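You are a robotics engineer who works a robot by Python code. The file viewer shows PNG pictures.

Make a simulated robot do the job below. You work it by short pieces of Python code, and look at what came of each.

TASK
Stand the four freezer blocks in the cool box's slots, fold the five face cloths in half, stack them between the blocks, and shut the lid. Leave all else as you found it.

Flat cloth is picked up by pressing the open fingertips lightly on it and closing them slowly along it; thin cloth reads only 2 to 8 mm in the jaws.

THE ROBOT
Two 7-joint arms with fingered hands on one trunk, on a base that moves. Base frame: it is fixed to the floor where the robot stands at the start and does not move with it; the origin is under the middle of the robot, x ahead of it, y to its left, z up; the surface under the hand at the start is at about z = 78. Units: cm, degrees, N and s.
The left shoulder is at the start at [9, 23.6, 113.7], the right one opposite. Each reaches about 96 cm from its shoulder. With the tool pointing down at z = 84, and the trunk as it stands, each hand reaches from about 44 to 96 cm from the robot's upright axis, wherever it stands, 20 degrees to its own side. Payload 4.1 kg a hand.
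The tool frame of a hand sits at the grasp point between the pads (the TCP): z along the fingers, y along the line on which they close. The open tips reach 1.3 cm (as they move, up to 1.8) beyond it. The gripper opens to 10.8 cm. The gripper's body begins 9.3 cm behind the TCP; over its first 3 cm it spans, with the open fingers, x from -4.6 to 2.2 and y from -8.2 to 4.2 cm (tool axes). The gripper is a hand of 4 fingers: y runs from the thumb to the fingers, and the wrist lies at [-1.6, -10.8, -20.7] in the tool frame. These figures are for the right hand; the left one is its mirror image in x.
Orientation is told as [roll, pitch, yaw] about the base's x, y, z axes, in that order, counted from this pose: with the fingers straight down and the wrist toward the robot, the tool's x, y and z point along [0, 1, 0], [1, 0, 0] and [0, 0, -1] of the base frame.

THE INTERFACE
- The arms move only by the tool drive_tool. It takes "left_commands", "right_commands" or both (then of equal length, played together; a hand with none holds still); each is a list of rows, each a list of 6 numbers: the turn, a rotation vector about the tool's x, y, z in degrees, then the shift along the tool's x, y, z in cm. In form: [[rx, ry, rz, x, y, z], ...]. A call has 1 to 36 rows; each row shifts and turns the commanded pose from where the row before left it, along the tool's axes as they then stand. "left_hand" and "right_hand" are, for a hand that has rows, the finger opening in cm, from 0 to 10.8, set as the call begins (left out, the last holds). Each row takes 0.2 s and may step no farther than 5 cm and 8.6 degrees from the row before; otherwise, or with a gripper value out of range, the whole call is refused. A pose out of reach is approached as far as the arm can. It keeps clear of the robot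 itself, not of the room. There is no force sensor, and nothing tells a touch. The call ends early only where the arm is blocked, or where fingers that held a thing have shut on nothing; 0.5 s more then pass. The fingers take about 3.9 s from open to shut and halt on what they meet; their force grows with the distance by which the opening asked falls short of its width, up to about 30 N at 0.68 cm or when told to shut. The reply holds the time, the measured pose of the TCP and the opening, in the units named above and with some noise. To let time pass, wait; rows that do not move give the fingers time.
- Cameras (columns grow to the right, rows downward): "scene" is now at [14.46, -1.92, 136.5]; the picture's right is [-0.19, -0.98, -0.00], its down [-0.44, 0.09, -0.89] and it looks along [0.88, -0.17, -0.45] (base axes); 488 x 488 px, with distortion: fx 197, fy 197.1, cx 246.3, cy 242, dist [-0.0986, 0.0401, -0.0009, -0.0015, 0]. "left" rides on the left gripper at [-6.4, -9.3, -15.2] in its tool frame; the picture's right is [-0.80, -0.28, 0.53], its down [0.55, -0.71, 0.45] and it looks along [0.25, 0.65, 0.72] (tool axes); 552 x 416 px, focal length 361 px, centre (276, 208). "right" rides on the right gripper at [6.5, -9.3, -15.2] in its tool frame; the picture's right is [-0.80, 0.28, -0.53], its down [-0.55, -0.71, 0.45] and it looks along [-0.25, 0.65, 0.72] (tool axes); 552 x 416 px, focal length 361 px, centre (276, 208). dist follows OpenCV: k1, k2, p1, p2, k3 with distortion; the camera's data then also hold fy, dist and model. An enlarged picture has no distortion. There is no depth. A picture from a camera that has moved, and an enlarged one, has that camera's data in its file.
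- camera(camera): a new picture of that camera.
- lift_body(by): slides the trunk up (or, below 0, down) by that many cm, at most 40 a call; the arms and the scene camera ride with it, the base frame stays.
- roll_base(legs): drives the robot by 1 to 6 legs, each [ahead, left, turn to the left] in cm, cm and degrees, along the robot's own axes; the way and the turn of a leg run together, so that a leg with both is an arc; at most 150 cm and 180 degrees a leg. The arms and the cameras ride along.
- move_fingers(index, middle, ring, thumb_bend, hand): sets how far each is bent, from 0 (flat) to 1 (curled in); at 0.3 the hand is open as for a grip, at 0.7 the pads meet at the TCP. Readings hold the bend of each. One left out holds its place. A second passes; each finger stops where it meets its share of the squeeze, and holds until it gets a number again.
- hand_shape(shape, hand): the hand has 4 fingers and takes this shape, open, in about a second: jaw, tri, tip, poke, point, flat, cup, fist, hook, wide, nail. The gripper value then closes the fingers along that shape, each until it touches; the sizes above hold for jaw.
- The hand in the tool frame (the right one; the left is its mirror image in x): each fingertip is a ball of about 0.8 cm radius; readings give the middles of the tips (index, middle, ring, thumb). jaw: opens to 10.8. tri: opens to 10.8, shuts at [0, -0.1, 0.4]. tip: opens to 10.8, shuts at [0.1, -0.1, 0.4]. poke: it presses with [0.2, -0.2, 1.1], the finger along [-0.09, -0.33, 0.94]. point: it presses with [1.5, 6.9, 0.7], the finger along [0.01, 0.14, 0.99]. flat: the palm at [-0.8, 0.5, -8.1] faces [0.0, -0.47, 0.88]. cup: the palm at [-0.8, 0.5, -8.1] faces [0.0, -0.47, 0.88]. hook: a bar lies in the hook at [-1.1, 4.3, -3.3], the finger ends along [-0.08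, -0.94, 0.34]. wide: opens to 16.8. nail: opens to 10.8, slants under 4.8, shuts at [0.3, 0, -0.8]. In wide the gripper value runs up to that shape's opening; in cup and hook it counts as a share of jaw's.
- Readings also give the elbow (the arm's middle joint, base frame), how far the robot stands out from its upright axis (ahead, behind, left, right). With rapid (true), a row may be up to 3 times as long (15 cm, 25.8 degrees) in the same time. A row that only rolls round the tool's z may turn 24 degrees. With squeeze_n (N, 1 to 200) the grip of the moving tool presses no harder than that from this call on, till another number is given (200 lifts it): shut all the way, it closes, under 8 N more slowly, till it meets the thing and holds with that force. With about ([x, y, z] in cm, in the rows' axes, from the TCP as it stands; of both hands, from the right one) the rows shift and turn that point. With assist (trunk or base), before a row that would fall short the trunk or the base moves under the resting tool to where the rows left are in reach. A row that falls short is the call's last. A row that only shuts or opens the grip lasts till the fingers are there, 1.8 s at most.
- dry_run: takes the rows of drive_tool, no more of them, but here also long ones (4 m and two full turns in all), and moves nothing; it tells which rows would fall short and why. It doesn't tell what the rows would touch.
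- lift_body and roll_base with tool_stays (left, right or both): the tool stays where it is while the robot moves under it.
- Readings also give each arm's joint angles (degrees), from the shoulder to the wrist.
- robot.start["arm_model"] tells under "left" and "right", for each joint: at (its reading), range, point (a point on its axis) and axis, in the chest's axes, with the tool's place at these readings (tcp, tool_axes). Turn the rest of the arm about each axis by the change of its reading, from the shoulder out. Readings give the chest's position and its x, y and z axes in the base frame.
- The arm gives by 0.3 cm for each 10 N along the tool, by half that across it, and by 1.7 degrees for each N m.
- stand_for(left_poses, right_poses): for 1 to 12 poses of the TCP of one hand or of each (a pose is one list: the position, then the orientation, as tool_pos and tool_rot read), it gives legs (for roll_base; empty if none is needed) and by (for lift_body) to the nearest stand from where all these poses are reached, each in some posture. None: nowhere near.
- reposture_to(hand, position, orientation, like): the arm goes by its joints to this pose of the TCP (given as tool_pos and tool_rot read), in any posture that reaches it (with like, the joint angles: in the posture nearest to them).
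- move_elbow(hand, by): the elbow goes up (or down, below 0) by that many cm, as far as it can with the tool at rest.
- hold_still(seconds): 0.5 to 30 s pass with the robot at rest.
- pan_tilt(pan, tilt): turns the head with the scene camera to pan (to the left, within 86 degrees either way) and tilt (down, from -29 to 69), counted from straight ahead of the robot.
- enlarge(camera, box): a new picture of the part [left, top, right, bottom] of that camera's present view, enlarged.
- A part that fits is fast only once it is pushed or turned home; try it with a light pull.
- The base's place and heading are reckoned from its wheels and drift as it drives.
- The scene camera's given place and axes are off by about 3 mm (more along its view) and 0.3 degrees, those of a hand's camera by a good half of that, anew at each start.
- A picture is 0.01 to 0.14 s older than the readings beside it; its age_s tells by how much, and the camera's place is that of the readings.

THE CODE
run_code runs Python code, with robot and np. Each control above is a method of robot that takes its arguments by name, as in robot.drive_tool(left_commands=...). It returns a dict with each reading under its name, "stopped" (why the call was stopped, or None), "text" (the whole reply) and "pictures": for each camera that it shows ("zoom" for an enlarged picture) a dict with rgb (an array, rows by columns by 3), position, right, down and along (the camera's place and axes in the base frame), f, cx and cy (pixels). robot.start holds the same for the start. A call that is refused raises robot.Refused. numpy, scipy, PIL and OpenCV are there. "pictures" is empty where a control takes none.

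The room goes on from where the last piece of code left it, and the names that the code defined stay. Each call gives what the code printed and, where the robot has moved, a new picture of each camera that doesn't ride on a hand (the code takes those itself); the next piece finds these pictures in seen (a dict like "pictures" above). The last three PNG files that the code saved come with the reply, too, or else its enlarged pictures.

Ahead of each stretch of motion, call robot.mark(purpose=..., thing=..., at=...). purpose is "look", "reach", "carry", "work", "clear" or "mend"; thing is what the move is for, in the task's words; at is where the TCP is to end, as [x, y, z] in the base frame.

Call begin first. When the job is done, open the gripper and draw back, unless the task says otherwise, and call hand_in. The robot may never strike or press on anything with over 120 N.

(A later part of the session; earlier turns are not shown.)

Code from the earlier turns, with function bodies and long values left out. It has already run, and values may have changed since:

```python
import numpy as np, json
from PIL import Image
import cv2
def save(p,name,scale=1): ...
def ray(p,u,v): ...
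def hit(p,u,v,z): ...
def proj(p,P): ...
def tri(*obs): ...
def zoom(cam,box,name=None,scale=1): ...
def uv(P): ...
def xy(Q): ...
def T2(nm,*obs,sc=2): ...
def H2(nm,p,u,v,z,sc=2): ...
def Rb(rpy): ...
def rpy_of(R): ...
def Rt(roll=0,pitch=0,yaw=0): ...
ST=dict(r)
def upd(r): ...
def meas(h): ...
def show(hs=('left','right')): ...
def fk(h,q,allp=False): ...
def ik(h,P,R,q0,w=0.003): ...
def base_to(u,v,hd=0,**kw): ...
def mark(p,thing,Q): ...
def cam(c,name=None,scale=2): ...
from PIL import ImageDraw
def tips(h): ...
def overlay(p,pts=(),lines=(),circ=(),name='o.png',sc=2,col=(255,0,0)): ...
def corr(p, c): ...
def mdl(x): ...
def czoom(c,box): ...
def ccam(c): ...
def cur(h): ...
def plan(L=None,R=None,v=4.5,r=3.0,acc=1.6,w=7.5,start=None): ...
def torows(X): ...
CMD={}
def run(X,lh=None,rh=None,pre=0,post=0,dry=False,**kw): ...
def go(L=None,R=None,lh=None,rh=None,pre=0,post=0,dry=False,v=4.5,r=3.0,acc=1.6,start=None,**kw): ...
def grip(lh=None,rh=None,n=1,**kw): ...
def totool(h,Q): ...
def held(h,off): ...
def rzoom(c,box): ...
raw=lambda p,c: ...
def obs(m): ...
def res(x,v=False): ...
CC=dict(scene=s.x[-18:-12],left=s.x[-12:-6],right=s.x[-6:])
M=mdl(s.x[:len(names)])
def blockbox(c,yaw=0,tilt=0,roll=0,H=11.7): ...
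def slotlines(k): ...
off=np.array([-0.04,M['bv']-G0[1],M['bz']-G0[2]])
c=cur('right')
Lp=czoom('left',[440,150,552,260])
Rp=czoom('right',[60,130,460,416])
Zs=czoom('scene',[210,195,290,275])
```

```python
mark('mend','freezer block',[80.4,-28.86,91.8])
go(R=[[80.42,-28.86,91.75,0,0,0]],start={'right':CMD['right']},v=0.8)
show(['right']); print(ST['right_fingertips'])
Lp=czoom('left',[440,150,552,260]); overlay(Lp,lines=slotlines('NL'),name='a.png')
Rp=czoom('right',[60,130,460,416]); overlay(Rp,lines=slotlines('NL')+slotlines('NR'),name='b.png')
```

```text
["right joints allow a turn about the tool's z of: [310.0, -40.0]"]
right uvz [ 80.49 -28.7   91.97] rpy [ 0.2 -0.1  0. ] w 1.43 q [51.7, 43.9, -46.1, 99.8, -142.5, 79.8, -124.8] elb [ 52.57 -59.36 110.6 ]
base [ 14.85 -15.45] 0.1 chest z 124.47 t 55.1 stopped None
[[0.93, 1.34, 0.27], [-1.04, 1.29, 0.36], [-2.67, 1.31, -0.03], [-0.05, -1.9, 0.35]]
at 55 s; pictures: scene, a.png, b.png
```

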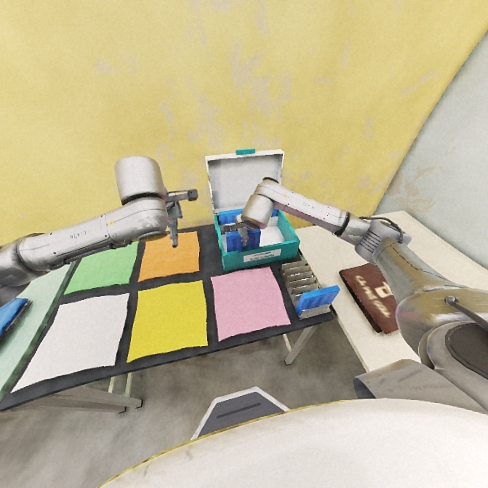

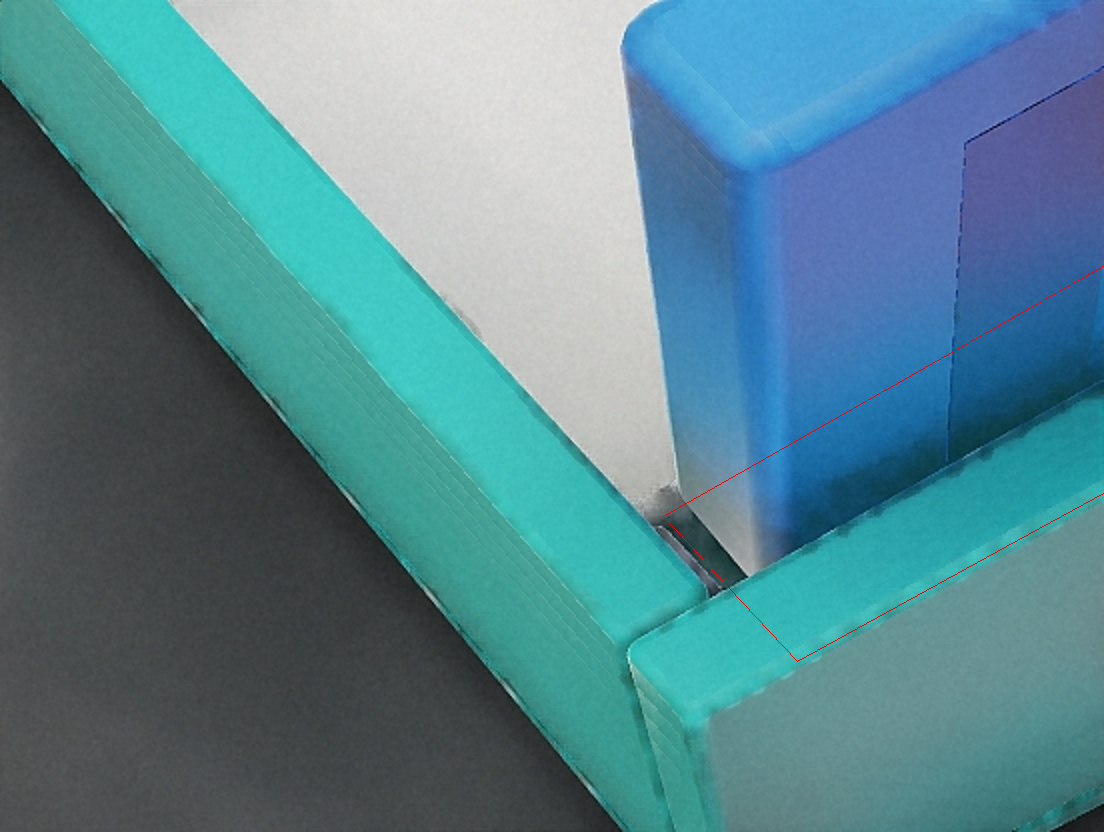

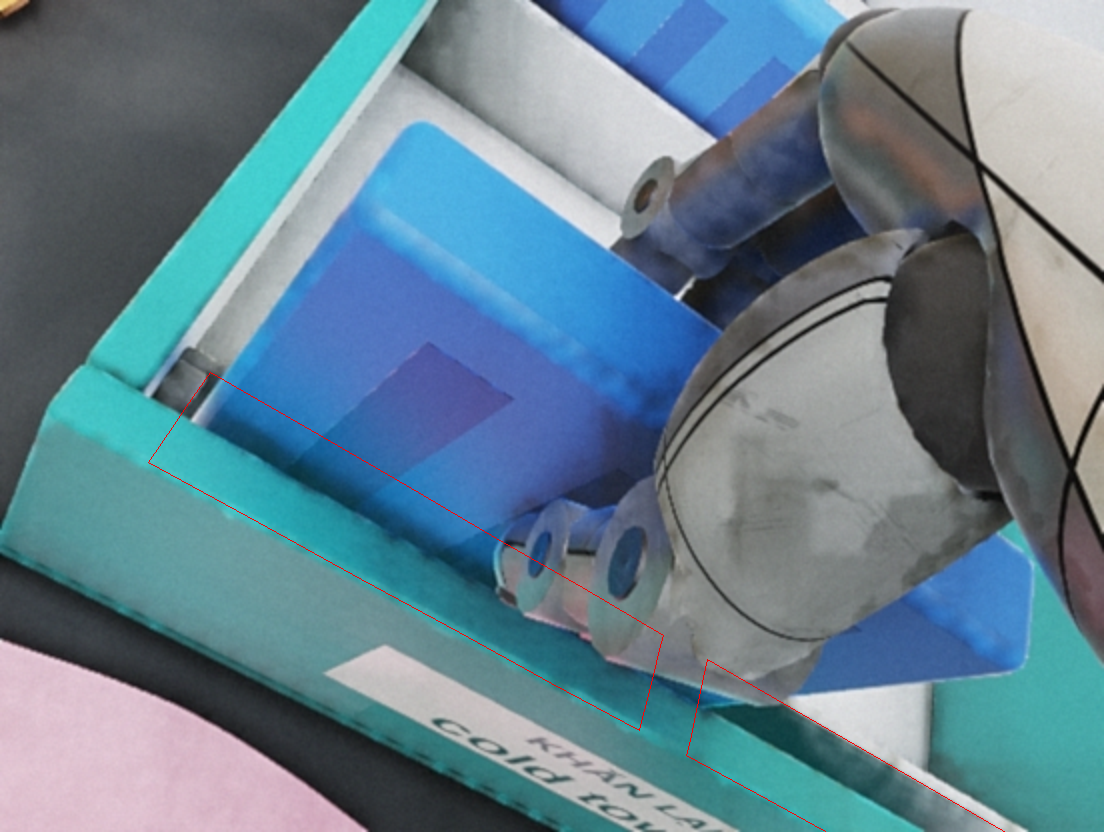

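```python
grip(rh=2.6)
go(R=[[80.5,-28.86,95.6,0,0,0]],start={'right':CMD['right']},v=1.2)
grip(rh=0)
show(['right']); print(ST['right_fingertips'])
c=cur('right'); ls=blockbox(c[:3]+[-0.1,0,1.1],yaw=c[5])
Lp=czoom('left',[440,150,552,260]); overlay(Lp,lines=slotlines('NL')+ls,name='a.png')
Rp=czoom('right',[60,130,460,416]); overlay(Rp,lines=slotlines('NL')+ls,name='b.png')
Zs=czoom('scene',[210,195,290,275]); overlay(Zs,lines=ls,name='c.png')
```

```text
["right joints allow a turn about the tool's z of: [310.0, -40.0]"]
right uvz [ 80.5  -28.85  95.58] rpy [ 0.2  0.  -0.1] w 0.0 q [54.2, 44.9, -44.2, 101.1, -139.5, 83.3, -125.5] elb [ 53.25 -59.57 112.2 ]
base [ 14.85 -15.45] 0.1 chest z 124.42 t 59.3 stopped None
[[0.94, 0.37, 0.55], [-0.86, 0.4, 0.32], [-2.67, 0.49, 0.12], [0.09, -0.73, 0.34]]
at 59 s; pictures: scene, a.png, b.png, c.png
```

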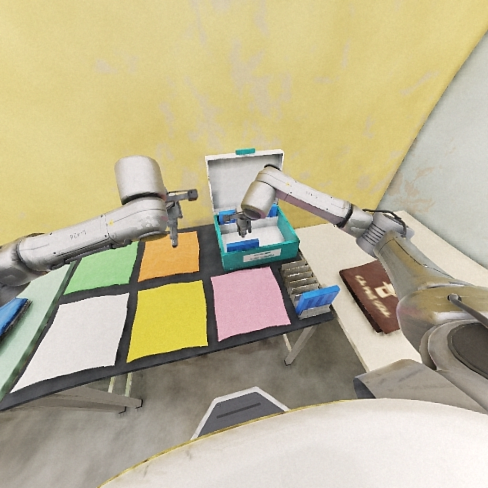

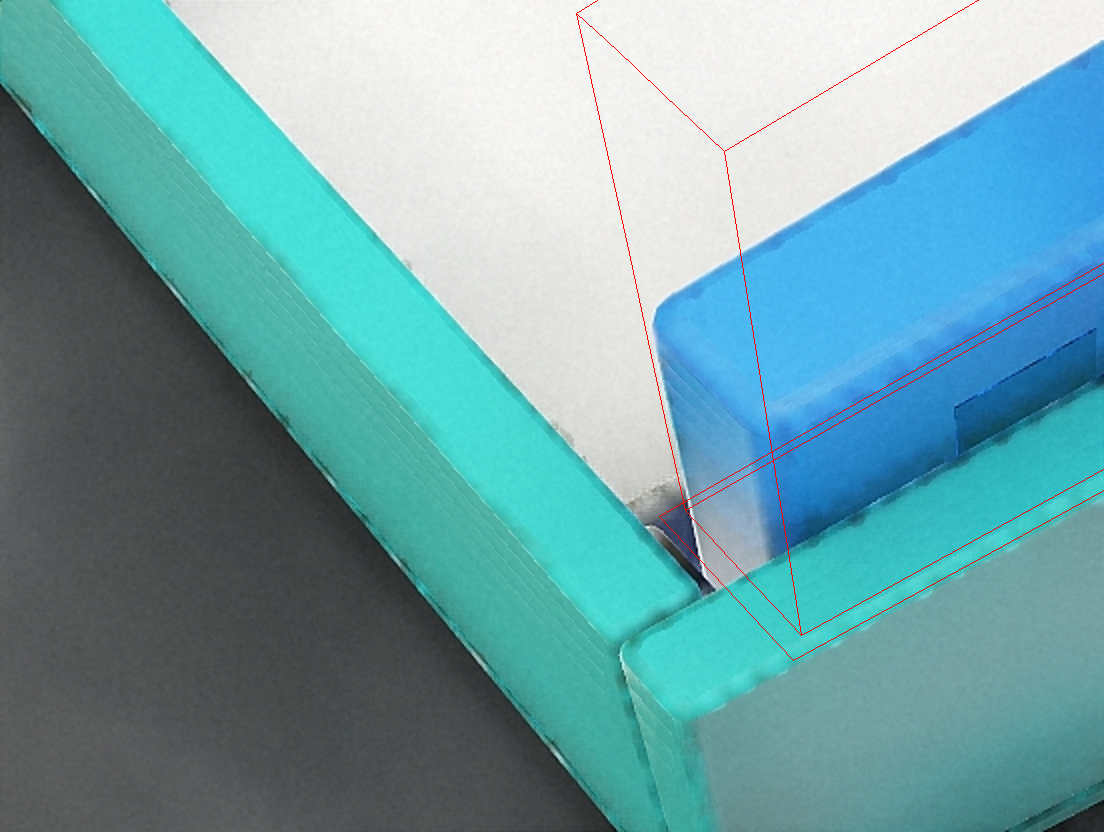

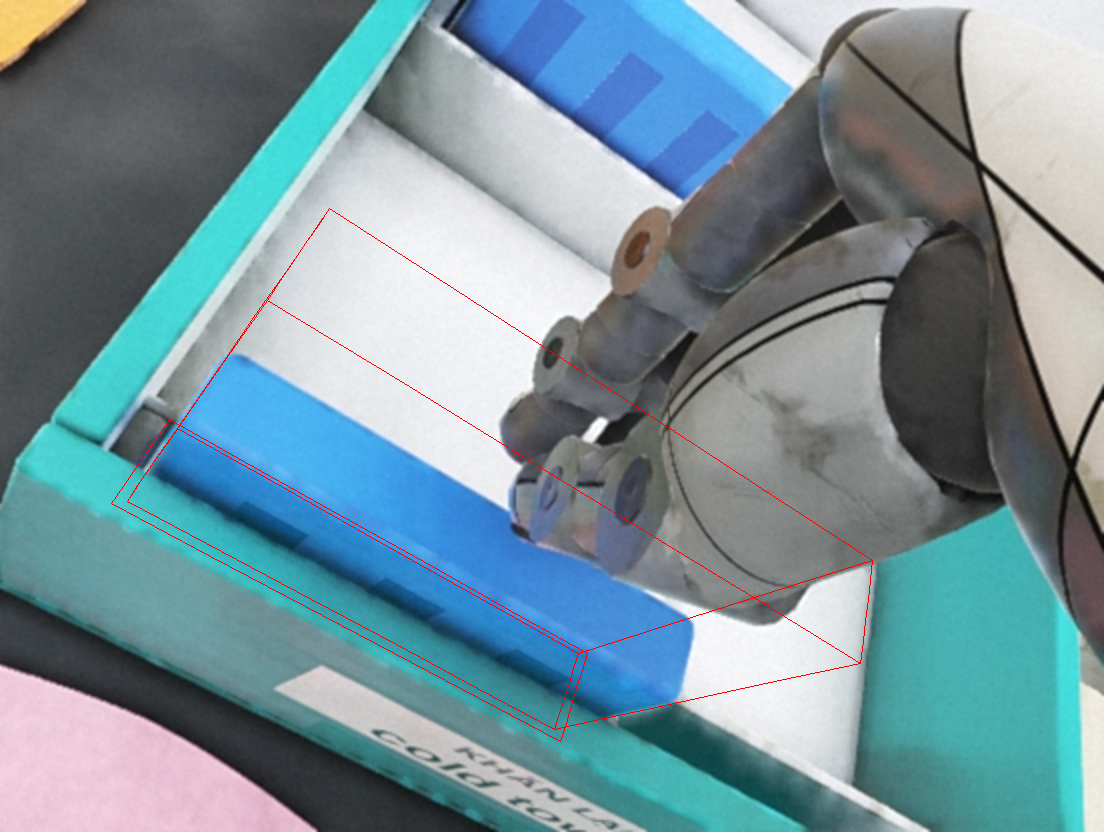

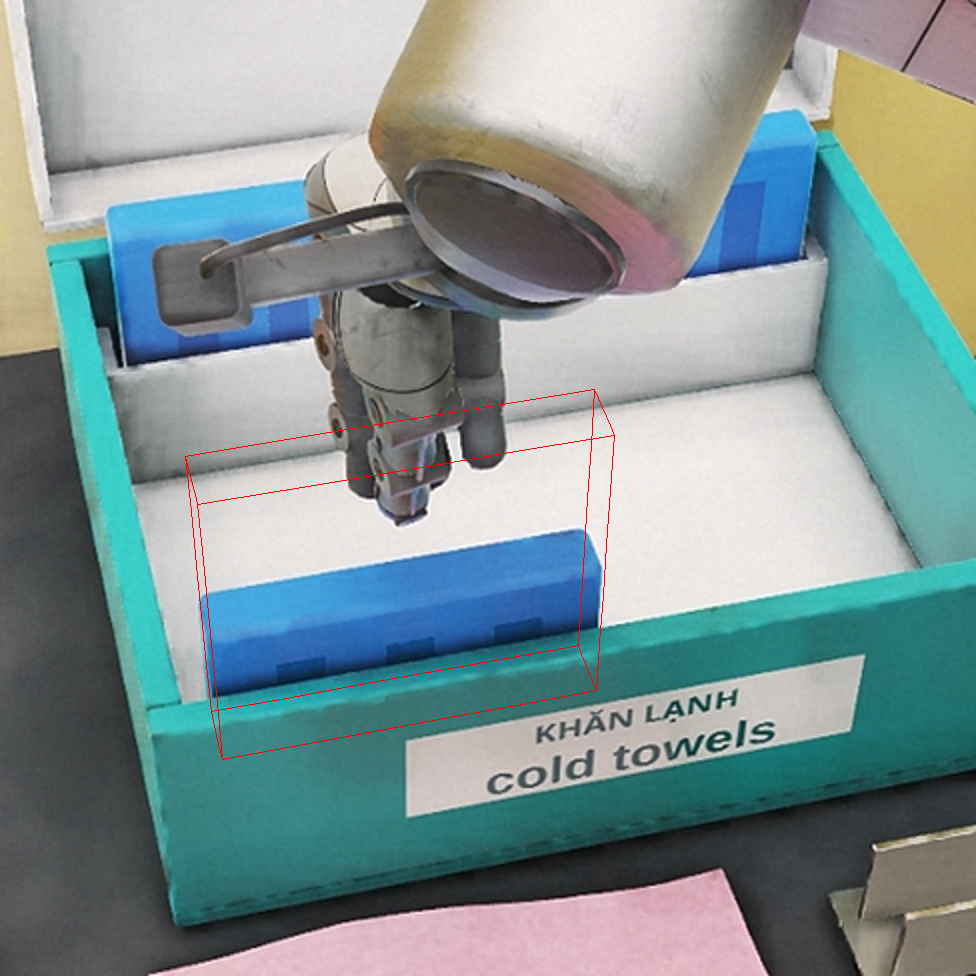

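```python
print(H2('stripe TL',Zs,275,665,89.05),T2('s1',(Zs,275,665),(Lp,954,408),(Rp,243,503)))
mark('reach','freezer block',[53.5,-48.34,89.35])
W1=[[57,-46,95.5,0,0,0],[53.5,-48.36,92.8]]
r=go(R=W1+[[53.5,-48.34,89.35],[53.5,-48.34,94.8],[63,-47,102],[80.9,-43.8,102]],dry=True)
```

```text
stripe TL [ 79.39 -24.39  89.05]
s1 [ 79.06 -24.36  89.39] [0.02, 0.06, 0.07]
[ 79.39 -24.39  89.05] [ 79.06 -24.36  89.39]
21 every row is in reach
right fingertips at the last pose, as now bent (base frame): [[91.9, -4.0, 101.6], [92.6, -5.7, 101.7], [93.4, -7.3, 102.0], [91.2, -5.2, 101.8]]
at 59 s; pictures: scene
```

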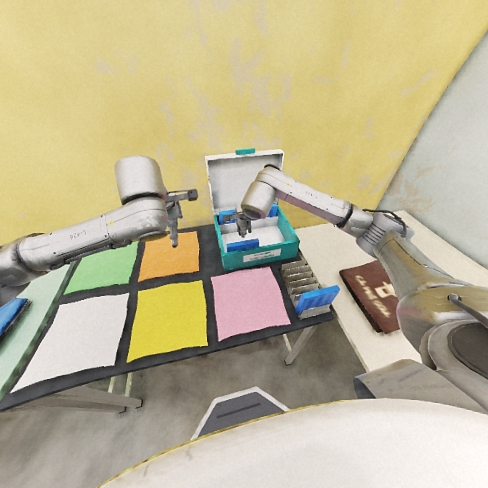

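```python
go(R=W1+[[53.48,-48.38,89.35]],rh=3.6,v=[3.5,2.5,1.2],r=[2,0.5],start={'right':CMD['right']})
show(['right'])
c=cur('right'); assert abs(c[0]-53.5)<0.35 and abs(c[2]-89.35)<0.3
grip(rh=0); show(['right']); G0=cur('right')
mark('carry','freezer block',[80.25,-43.8,90.1])
go(R=[[53.5,-48.38,95,0,0,0],[63,-47,102],[80.9,-43.8,102],[80.9,-43.8,98.2],[80.25,-43.75,96.4,0,0,0.2]],v=[2,4,4,2.5,1],r=[1,3,1.5,.6],start={'right':CMD['right']})
show(['right']); print(ST['right_fingertips'])
c=cur('right'); off=np.array([-0.04,M['bv']-G0[1],M['bz']-G0[2]]); print(off); ls=blockbox(c[:3]+off,yaw=c[5])
Rp=czoom('right',[60,150,420,416]); overlay(Rp,lines=ls+slotlines('NR'),name='a.png')
Zs=czoom('scene',[230,195,310,275]); overlay(Zs,lines=ls,name='b.png')
```

```text
["right joints allow a turn about the tool's z of: [50.0, -30.0]"]
right uvz [ 53.48 -48.34  89.24] rpy [ 0.2  0.  -0.1] w 3.63 q [11.6, 88.8, -34.5, 141.2, -145.2, 59.6, -108.4] elb [ 27.56 -77.17 122.7 ]
base [ 14.85 -15.45] 0.1 chest z 124.39 t 62.9 stopped None
right uvz [ 53.5  -48.36  89.23] rpy [0.2 0.  0. ] w 1.51 q [11.6, 88.9, -34.5, 141.2, -145.2, 59.4, -108.4] elb [ 27.56 -77.17 122.7 ]
base [ 14.85 -15.45] 0.1 chest z 124.39 t 64.6 stopped None
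["right joints allow a turn about the tool's z of: [320.0, -20.0]"]
right uvz [ 80.24 -43.78  96.4 ] rpy [0.2 0.  0. ] w 1.45 q [46.2, 62.8, -39.1, 100.7, -127.8, 70.3, -137.1] elb [ 45.45 -69.05 115.8 ]
base [ 14.85 -15.45] 0.1 chest z 124.4 t 69.5 stopped None
[[0.94, 1.63, 0.39], [-0.89, 1.58, 0.41], [-2.7, 1.45, -0.03], [0.04, -1.56, 0.35]]
[-0.04  0.02  1.23]
at 69 s; pictures: scene, a.png, b.png
```

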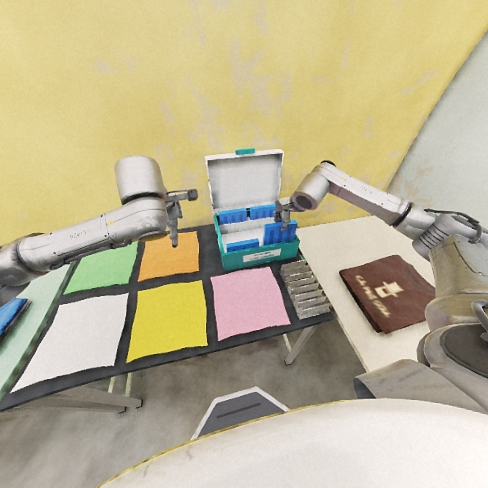

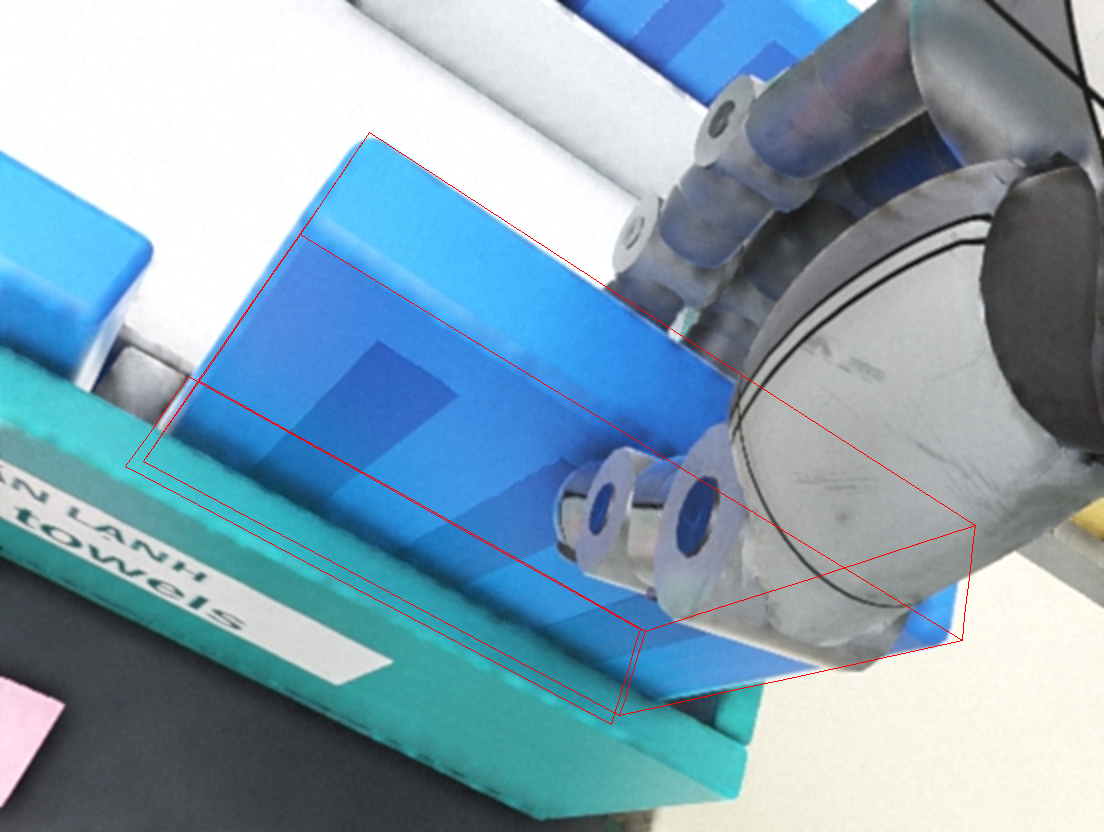

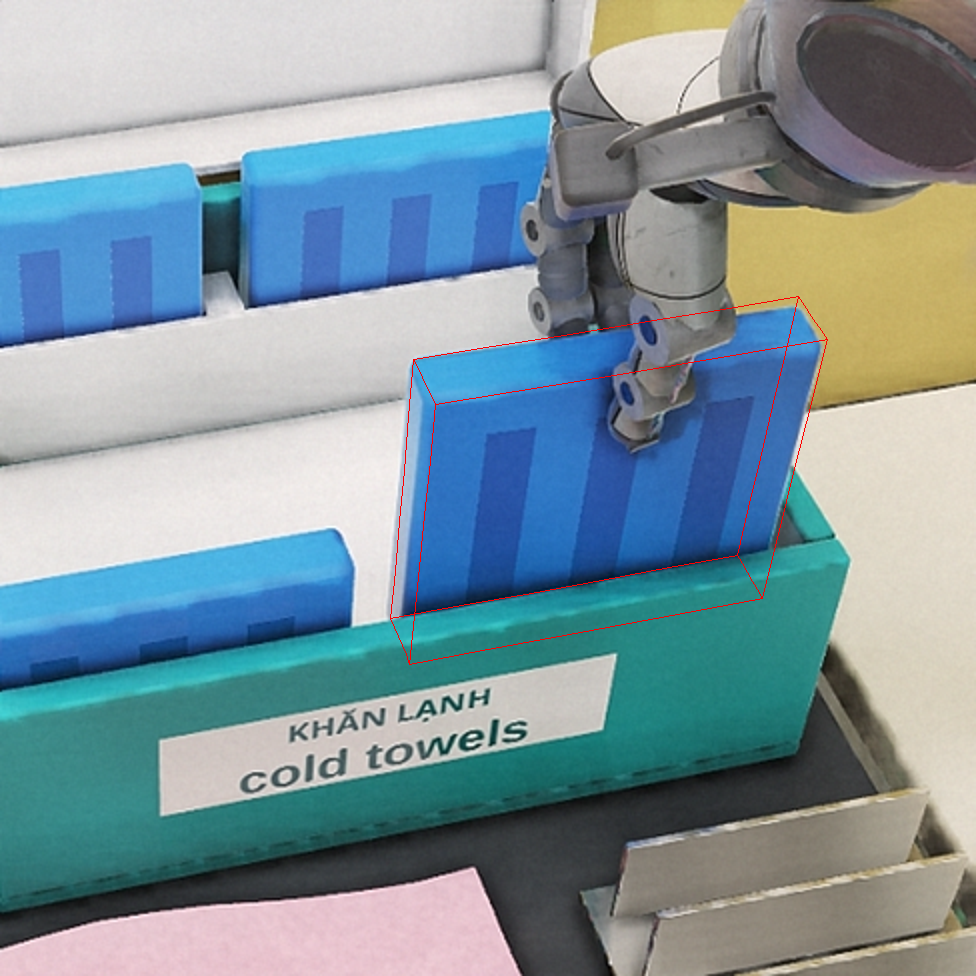

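```python
def gc(**k):
    st={h:CMD[h] for h in CMD}
    for h in ('left','right'): st.setdefault(h,cur(h))
    return go(start=st,**k)
def stripe_px():
    p=robot.camera(camera='right')['pictures']['right']['rgb'].astype(float); return p
before=stripe_px()
gc(R=[[80.15,-43.92,96.1,0,0,0.2],[80.15,-43.92,94.7]],v=[0.4,0.6],r=0.2)
show(['right']); c=cur('right'); after=stripe_px()
def bmask(p): return (p[...,2]>p[...,0]+60)&(p[...,2]>p[...,1]+25)
sl=(slice(180,240),slice(170,250)); d=(bmask(before)[sl]!=bmask(after)[sl]).sum(); print('mask change',d)
Rp=czoom('right',[60,150,420,416]); overlay(Rp,lines=blockbox(c[:3]+off,yaw=c[5])+slotlines('NR'),name='a.png')
if abs(c[2]-94.7)<0.15 and d<120:
    gc(R=[[80.25,-43.92,90.1]],v=1.0); show(['right']); c=cur('right')
    Rp=czoom('right',[60,150,420,416]); overlay(Rp,lines=blockbox(c[:3]+off,yaw=c[5])+slotlines('NR'),name='b.png')
    if abs(c[2]-90.1)<0.3:
        mark('clear','freezer block',[80.3,-43.9,94]); grip(rh=3.0); show(['right'])
Zs=czoom('scene',[205,180,345,320]); save(Zs,'c.png',2)
```

```text
["right joints allow a turn about the tool's z of: [320.0, -20.0]"]
right uvz [ 80.15 -43.92  94.7 ] rpy [0.2 0.1 0.1] w 1.43 q [45.0, 62.4, -39.8, 100.3, -129.0, 68.7, -136.9] elb [ 45.14 -69.01 115.1 ]
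base [ 14.85 -15.45] 0.1 chest z 124.39 t 70.9 stopped None
mask change 97
["right joints allow a turn about the tool's z of: [330.0, -20.0]"]
right uvz [ 80.26 -43.92  90.07] rpy [0.2 0.1 0.1] w 1.43 q [42.3, 60.3, -41.9, 97.9, -132.5, 64.4, -136.6] elb [ 44.81 -68.52 113.  ]
base [ 14.85 -15.45] 0.1 chest z 124.4 t 72.4 stopped None
right uvz [ 80.22 -43.93  90.1 ] rpy [ 0.2  0.  -0.1] w 3.02 q [42.3, 60.3, -41.9, 97.9, -132.7, 64.5, -136.4] elb [ 44.86 -68.43 113.  ]
base [ 14.85 -15.45] 0.1 chest z 124.4 t 73.8 stopped None
at 74 s; pictures: scene, a.png, b.png, c.png
```

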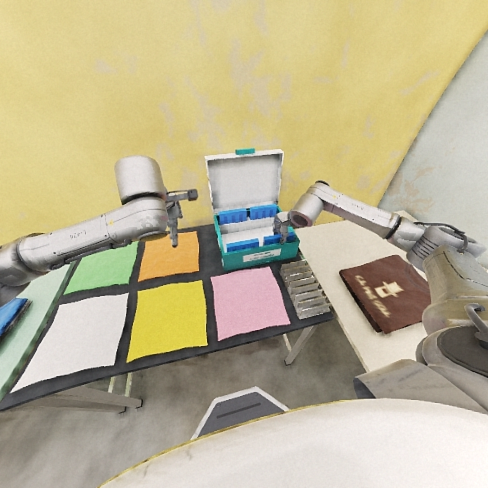

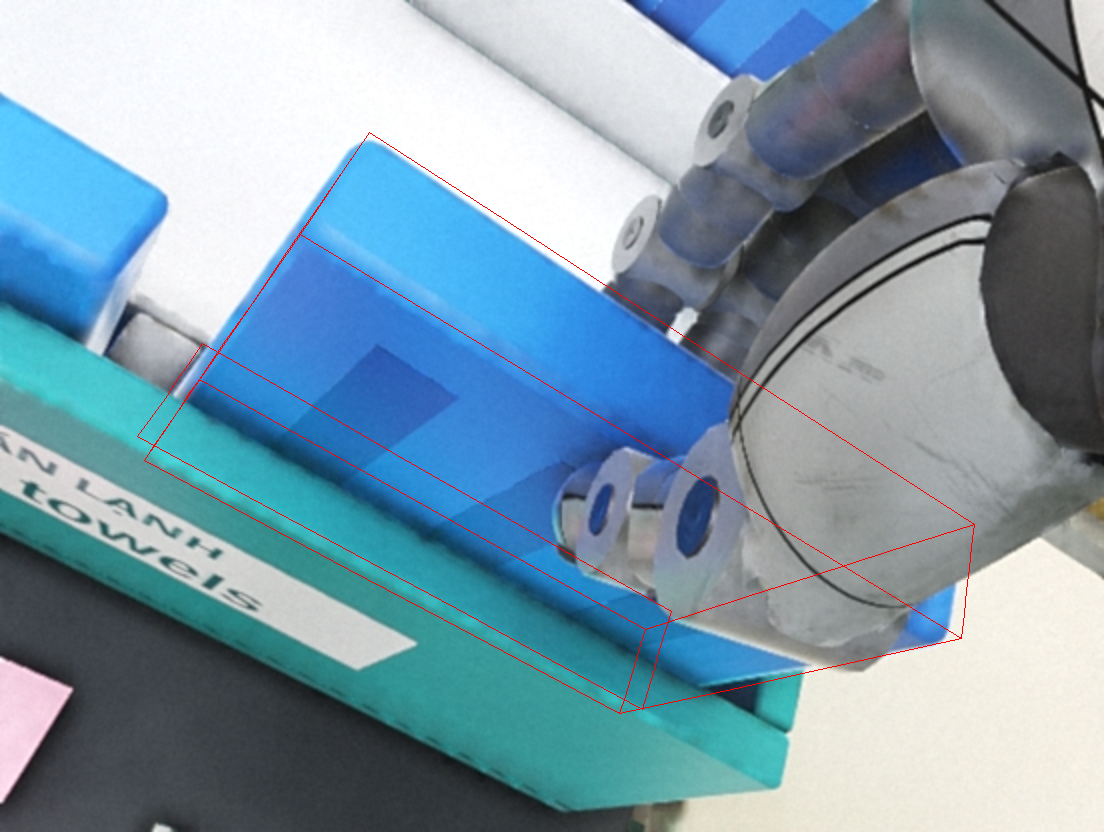

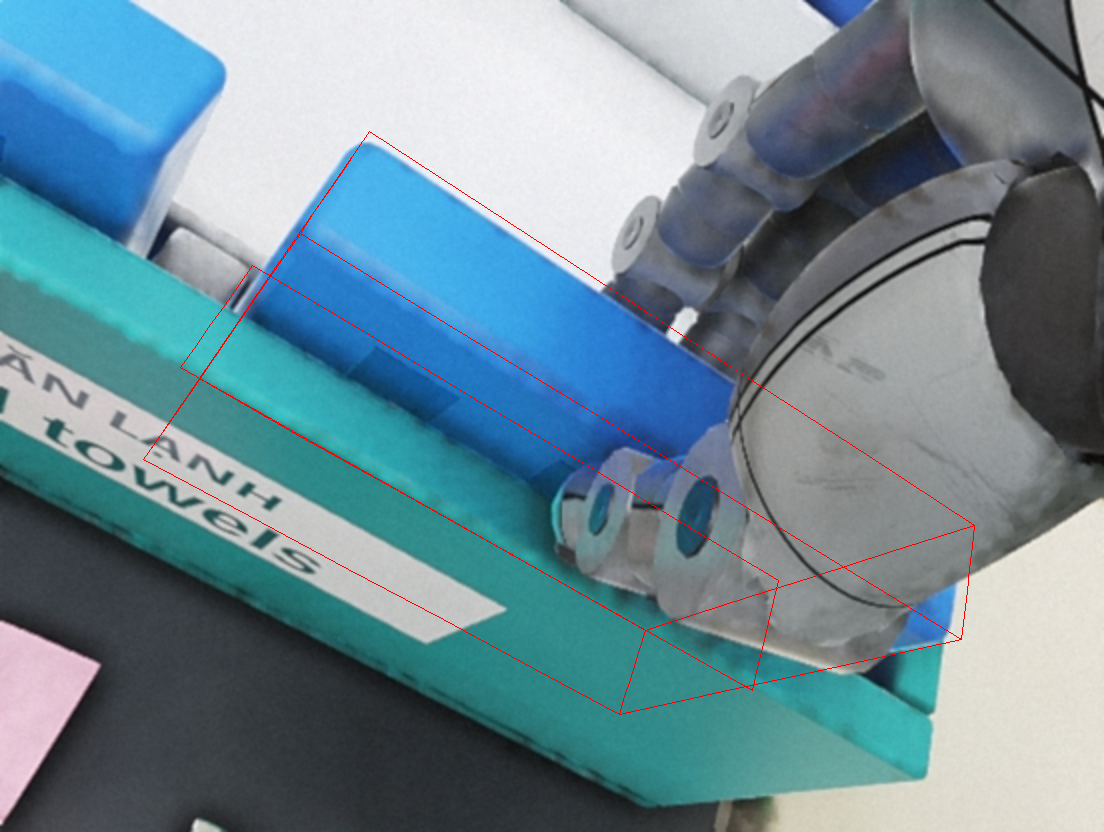

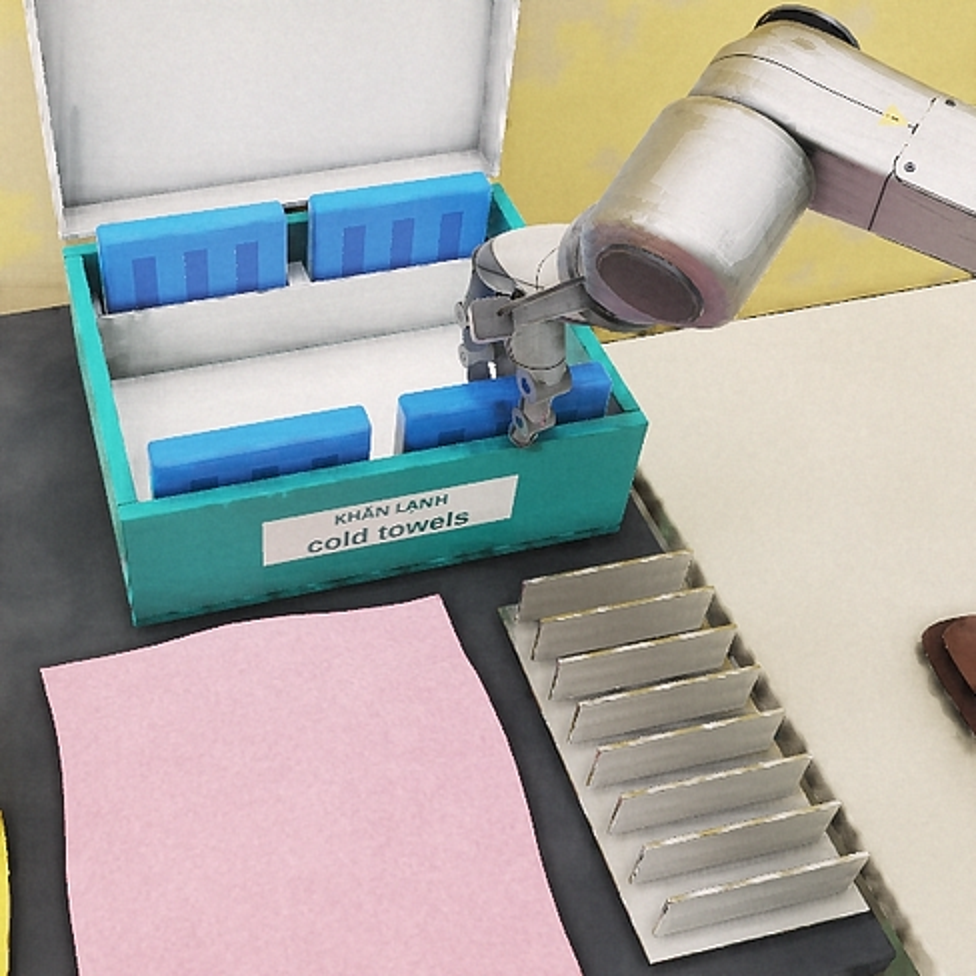

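```python
def topview(c,u0,u1,v0,v1,z,ppc=25,name=None,p=None,pts=()):
    full=corr(robot.camera(camera=c)['pictures'][c],CC[c]) if p is None else p
    if p is None:
        q=proj(full,xy(np.array([[u,v,z] for u in np.linspace(u0,u1,5) for v in np.linspace(v0,v1,5)])))
        H,Wd=full['rgb'].shape[:2]
        box=[max(0,q[:,0].min()-4),max(0,q[:,1].min()-4),min(Wd,q[:,0].max()+4),min(H,q[:,1].max()+4)]
        p=czoom(c,box)
    us=u1-(np.arange(int((u1-u0)*ppc))+.5)/ppc; vs=v1-(np.arange(int((v1-v0)*ppc))+.5)/ppc
    U,V=np.meshgrid(us,vs,indexing='ij'); q=proj(p,xy(np.c_[U.ravel(),V.ravel(),np.full(U.size,z)]))
    im=cv2.remap(p['rgb'],q[:,0].reshape(U.shape).astype('f4'),q[:,1].reshape(U.shape).astype('f4'),cv2.INTER_CUBIC)
    if name:
        I=Image.fromarray(im); d=ImageDraw.Draw(I)
        for u in range(int(np.ceil(u0/5))*5,int(u1)+1,5):
            d.text((2,(u1-u)*ppc),str(u),fill=(255,0,0))
            for v in range(int(np.ceil(v0/5))*5,int(v1)+1,5):
                x,y=(v1-v)*ppc,(u1-u)*ppc; d.line([x-3,y,x+3,y],fill=(255,0,0)); d.line([x,y-3,x,y+3],fill=(255,0,0))
        for v in range(int(np.ceil(v0/5))*5,int(v1)+1,5): d.text(((v1-v)*ppc,2),str(v),fill=(255,0,0))
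        for P in pts:
            x,y=(v1-P[1])*ppc,(u1-P[0])*ppc; d.ellipse([x-6,y-6,x+6,y+6],outline=(0,0,255))
        I.save(name)
    return dict(im=im,us=us,vs=vs,p=p)
def cmask(T,seed,tol=0.06):
    im=cv2.GaussianBlur(T['im'],(5,5),0).astype(float); i=np.argmin(abs(T['us']-seed[0])); j=np.argmin(abs(T['vs']-seed[1]))
    ref=np.median(im[i-8:i+8,j-8:j+8].reshape(-1,3),0); ch=im/(im.sum(2,keepdims=True)+1e-6)
    m=(np.linalg.norm(ch-ref/ref.sum(),axis=2)<tol)&(im.sum(2)>0.62*ref.sum())
    m=cv2.morphologyEx(m.astype('u1'),cv2.MORPH_OPEN,np.ones((5,5)))
    n,lab=cv2.connectedComponents(m); return lab==lab[i,j]
def outline(T,seed,tol=0.06):
    m=cmask(T,seed,tol); I,J=np.nonzero(m); U,V=T['us'][I],T['vs'][J]; ppc=1/abs(T['us'][1]-T['us'][0])
    print('centroid',round(U.mean(),2),round(V.mean(),2),'area',round(m.sum()/ppc**2,1))
    cs={}
    for nm,a,b in (('NL',-1,1),('NR',-1,-1),('FL',1,1),('FR',1,-1)):
        k=np.argmax(a*U+b*V); cs[nm]=np.array([U[k],V[k]])
    print({k:np.round(v,1).tolist() for k,v in cs.items()})
    for dv in (9,0,-9):
        s_=abs(V-V.mean()-dv)<1.5; a=[ (T['us'][m[:,j]].min(),T['us'][m[:,j]].max()) for j in np.unique(J[s_])]; a=np.mean(a,0); print(' v',round(V.mean()+dv,1),'u range',a,'mid',round(a.mean(),2),'len',round(a[1]-a[0],1))
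    i=np.argmin(abs(T['us']-U.mean())); a=T['vs'][m[i]]; print(' at mid u: v range',round(a.min(),2),round(a.max(),2),'mid',round((a.min()+a.max())/2,2))
    return m
T=topview('scene',46,82,-46,-8,78.5,name='a.png'); m=outline(T,(64,-26))
T_=topview('scene',46,82,-16,22,78.5,name='b.png'); m=outline(T_,(64,2))
Zs=czoom('scene',[205,320,285,375]); save(Zs,'c.png',2)
CMD['left']=cur('left')
for hw in (9,8.5):
  gc(L=[[66,-26.5+hw,95,0,0,0],[63.7,-26.5+hw,84],[63.7,-26.5+hw,79.4],[61,-26.5+hw,93],[71,-26.5+hw,80]],R=[[78,-43,95,0,0,0],[63.7,-26.5-hw,84],[63.7,-26.5-hw,79.4],[61,-26.5-hw,93],[71,-26.5-hw,80]],dry=True)
```

```text
centroid 63.58 -26.55 area 629.4
{'NL': [50.6, -13.5], 'NR': [50.3, -38.4], 'FL': [76.1, -14.1], 'FR': [75.7, -39.1]}
 v -17.5 u range [51.24 76.09] mid 63.67 len 24.9
 v -26.5 u range [51.1  76.57] mid 63.83 len 25.5
 v -35.5 u range [50.64 75.64] mid 63.14 len 25.0
 at mid u: v range -39.5 -13.98 mid -26.74
centroid 63.42 2.07 area 619.6
{'NL': [50.6, 15.0], 'NR': [50.3, -9.7], 'FL': [75.9, 14.3], 'FR': [75.4, -10.3]}
 v 11.1 u range [51.18 75.8 ] mid 63.49 len 24.6
 v 2.1 u range [51.04 76.4 ] mid 63.72 len 25.4
 v -6.9 u range [50.64 75.39] mid 63.02 len 24.8
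 at mid u: v range -10.7 14.46 mid 1.88
19 every row is in reach
left fingertips at the last pose, as now bent (base frame): [[77.4, 16.4, 79.7], [76.7, 18.1, 79.7], [75.9, 19.7, 80.1], [65.7, 12.6, 79.9]]
right fingertips at the last pose, as now bent (base frame): [[81.2, 0.0, 79.6], [81.9, -1.6, 79.6], [82.7, -3.1, 79.9], [77.3, -2.8, 79.7]]
19 every row is in reach
left fingertips at the last pose, as now bent (base frame): [[77.7, 15.9, 79.7], [76.9, 17.7, 79.7], [76.2, 19.3, 80.1], [65.9, 12.1, 79.9]]
right fingertips at the last pose, as now bent (base frame): [[81.0, 0.5, 79.6], [81.7, -1.2, 79.6], [82.5, -2.7, 79.9], [77.1, -2.4, 79.7]]
at 74 s; pictures: scene, a.png, b.png, c.png
```

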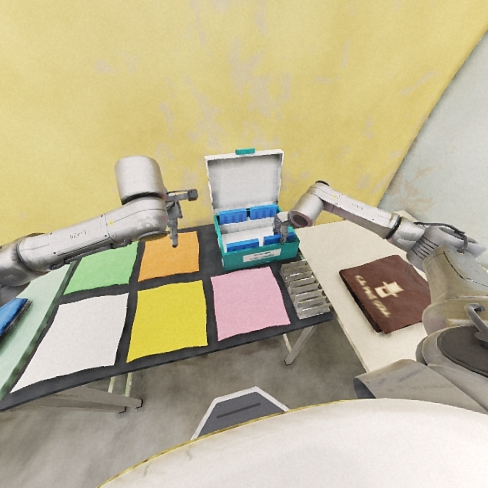

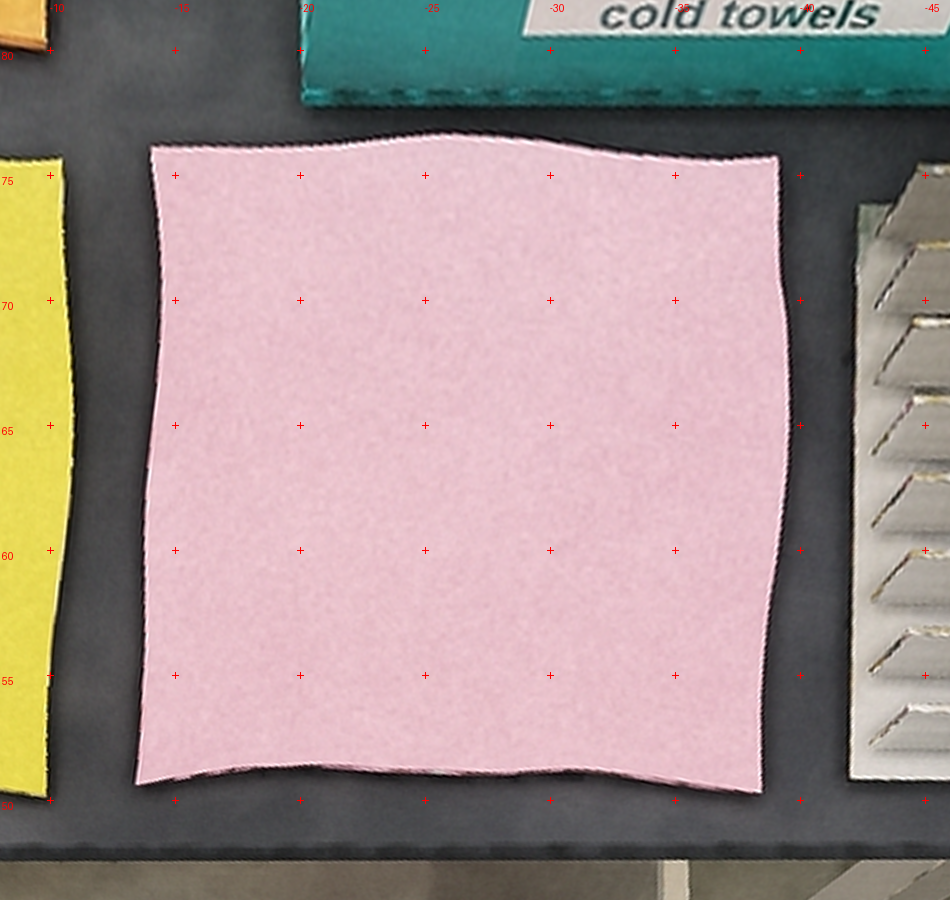

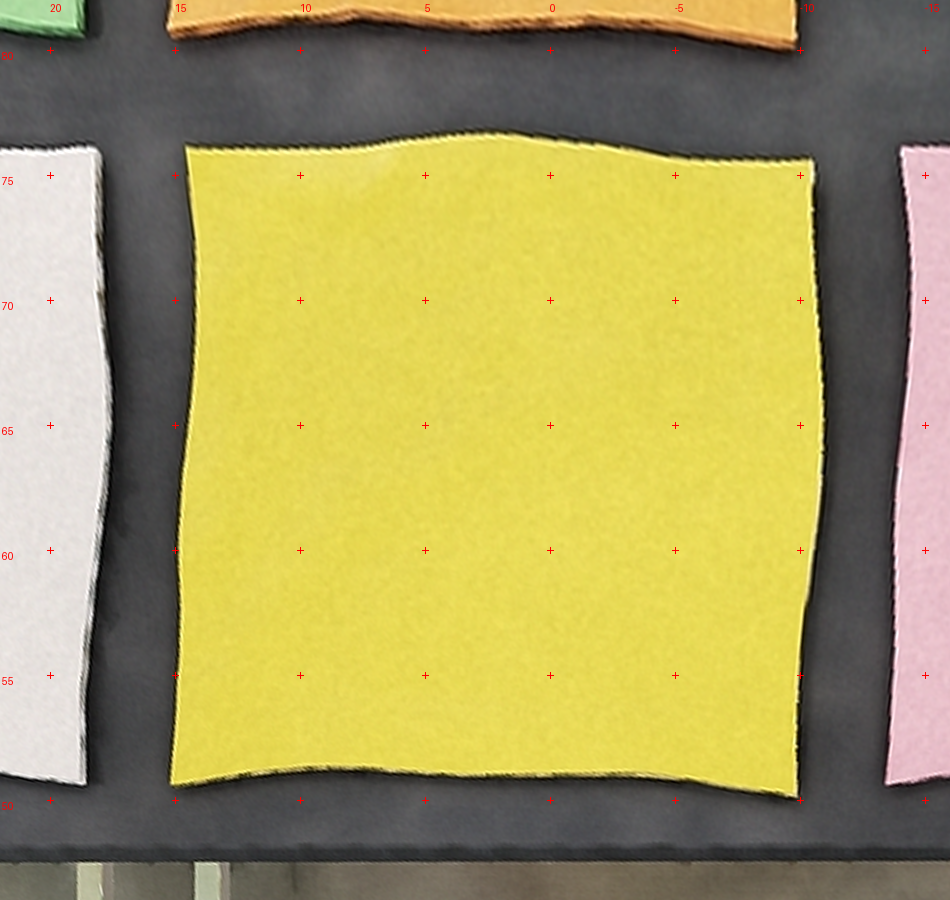

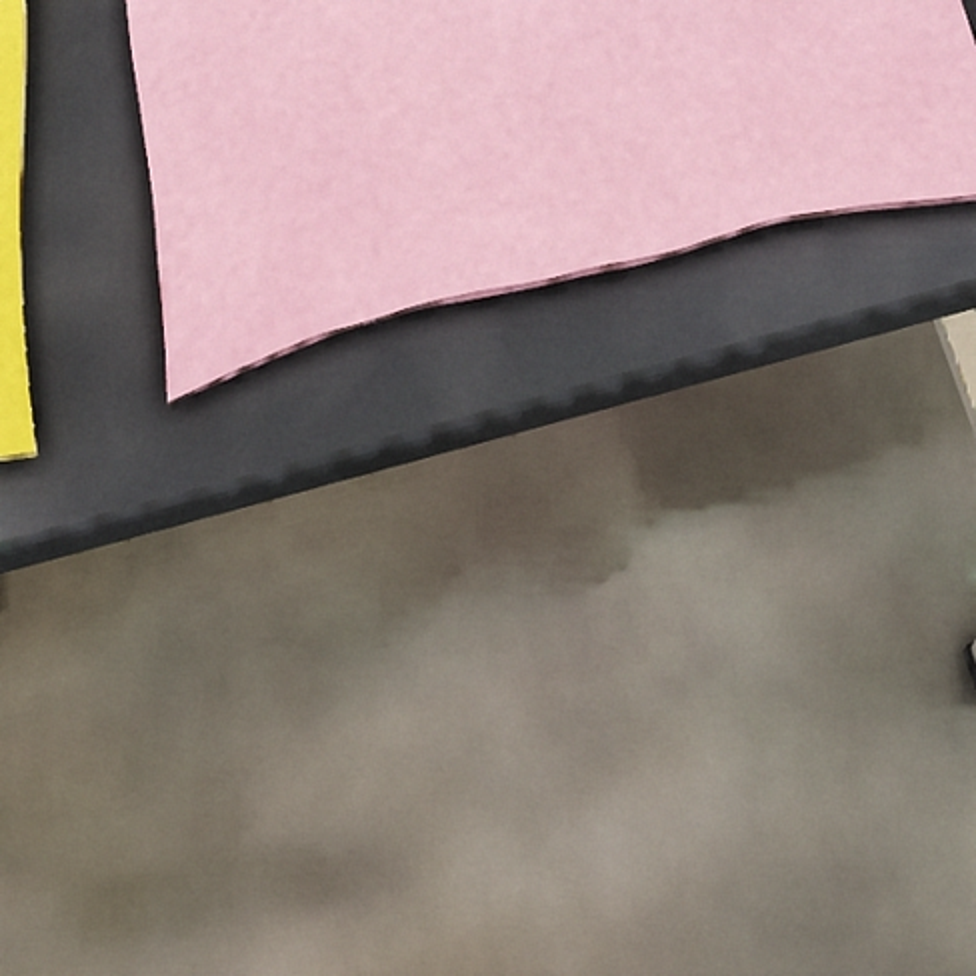

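```python
cu,cv=63.5,-26.55; HW=9.0
mark('reach','pink face cloth',[cu,cv-HW,79.4])
gc(L=[[73,-10,103,0,0,0],[67,cv+HW+1,92],[cu,cv+HW,86],[cu,cv+HW,81.2]],R=[[80.2,-43.9,94.5,0,0,0],[68,-38.5,94],[cu,cv-HW,86],[cu,cv-HW,81.2]],lh=5,rh=3.0 if False else 5,v=[2.5,3.5,3,2],r=[1,3,2],acc=1.0)
show(); print(ST['left_fingertips'],ST['right_fingertips'])
Lp=ccam('left'); Rp=ccam('right'); save(Lp,'a.png',2); save(Rp,'b.png',2)
Zs=czoom('scene',[170,230,330,390]); save(Zs,'c.png',2)
```

```text
["left joints allow a turn about the tool's z of: [230.0, -30.0]", "right joints allow a turn about the tool's z of: [50.0, -50.0]"]
left uvz [ 63.41 -17.49  81.28] rpy [0.1 0.1 0.1] w 5.0 q [49.9, 25.6, -88.4, 117.8, 11.8, -95.7, 103.0] elb [ 52.7   18.12 102.3 ]
right uvz [ 63.5  -35.52  81.23] rpy [ 0.2  0.  -0.1] w 4.83 q [29.3, 56.1, -49.3, 124.3, -156.0, 76.2, -112.9] elb [ 39.97 -68.   106.1 ]
base [ 14.85 -15.45] 0.1 chest z 124.34 t 78.0 stopped None
[[-0.91, 3.2, 0.34], [0.93, 3.32, 0.39], [2.68, 3.41, -0.05], [0.33, -3.27, 0.29]] [[0.78, 3.17, 0.38], [-0.97, 3.26, 0.52], [-2.79, 3.42, 0.11], [-0.29, -3.32, 0.27]]
at 78 s; pictures: scene, a.png, b.png, c.png
```

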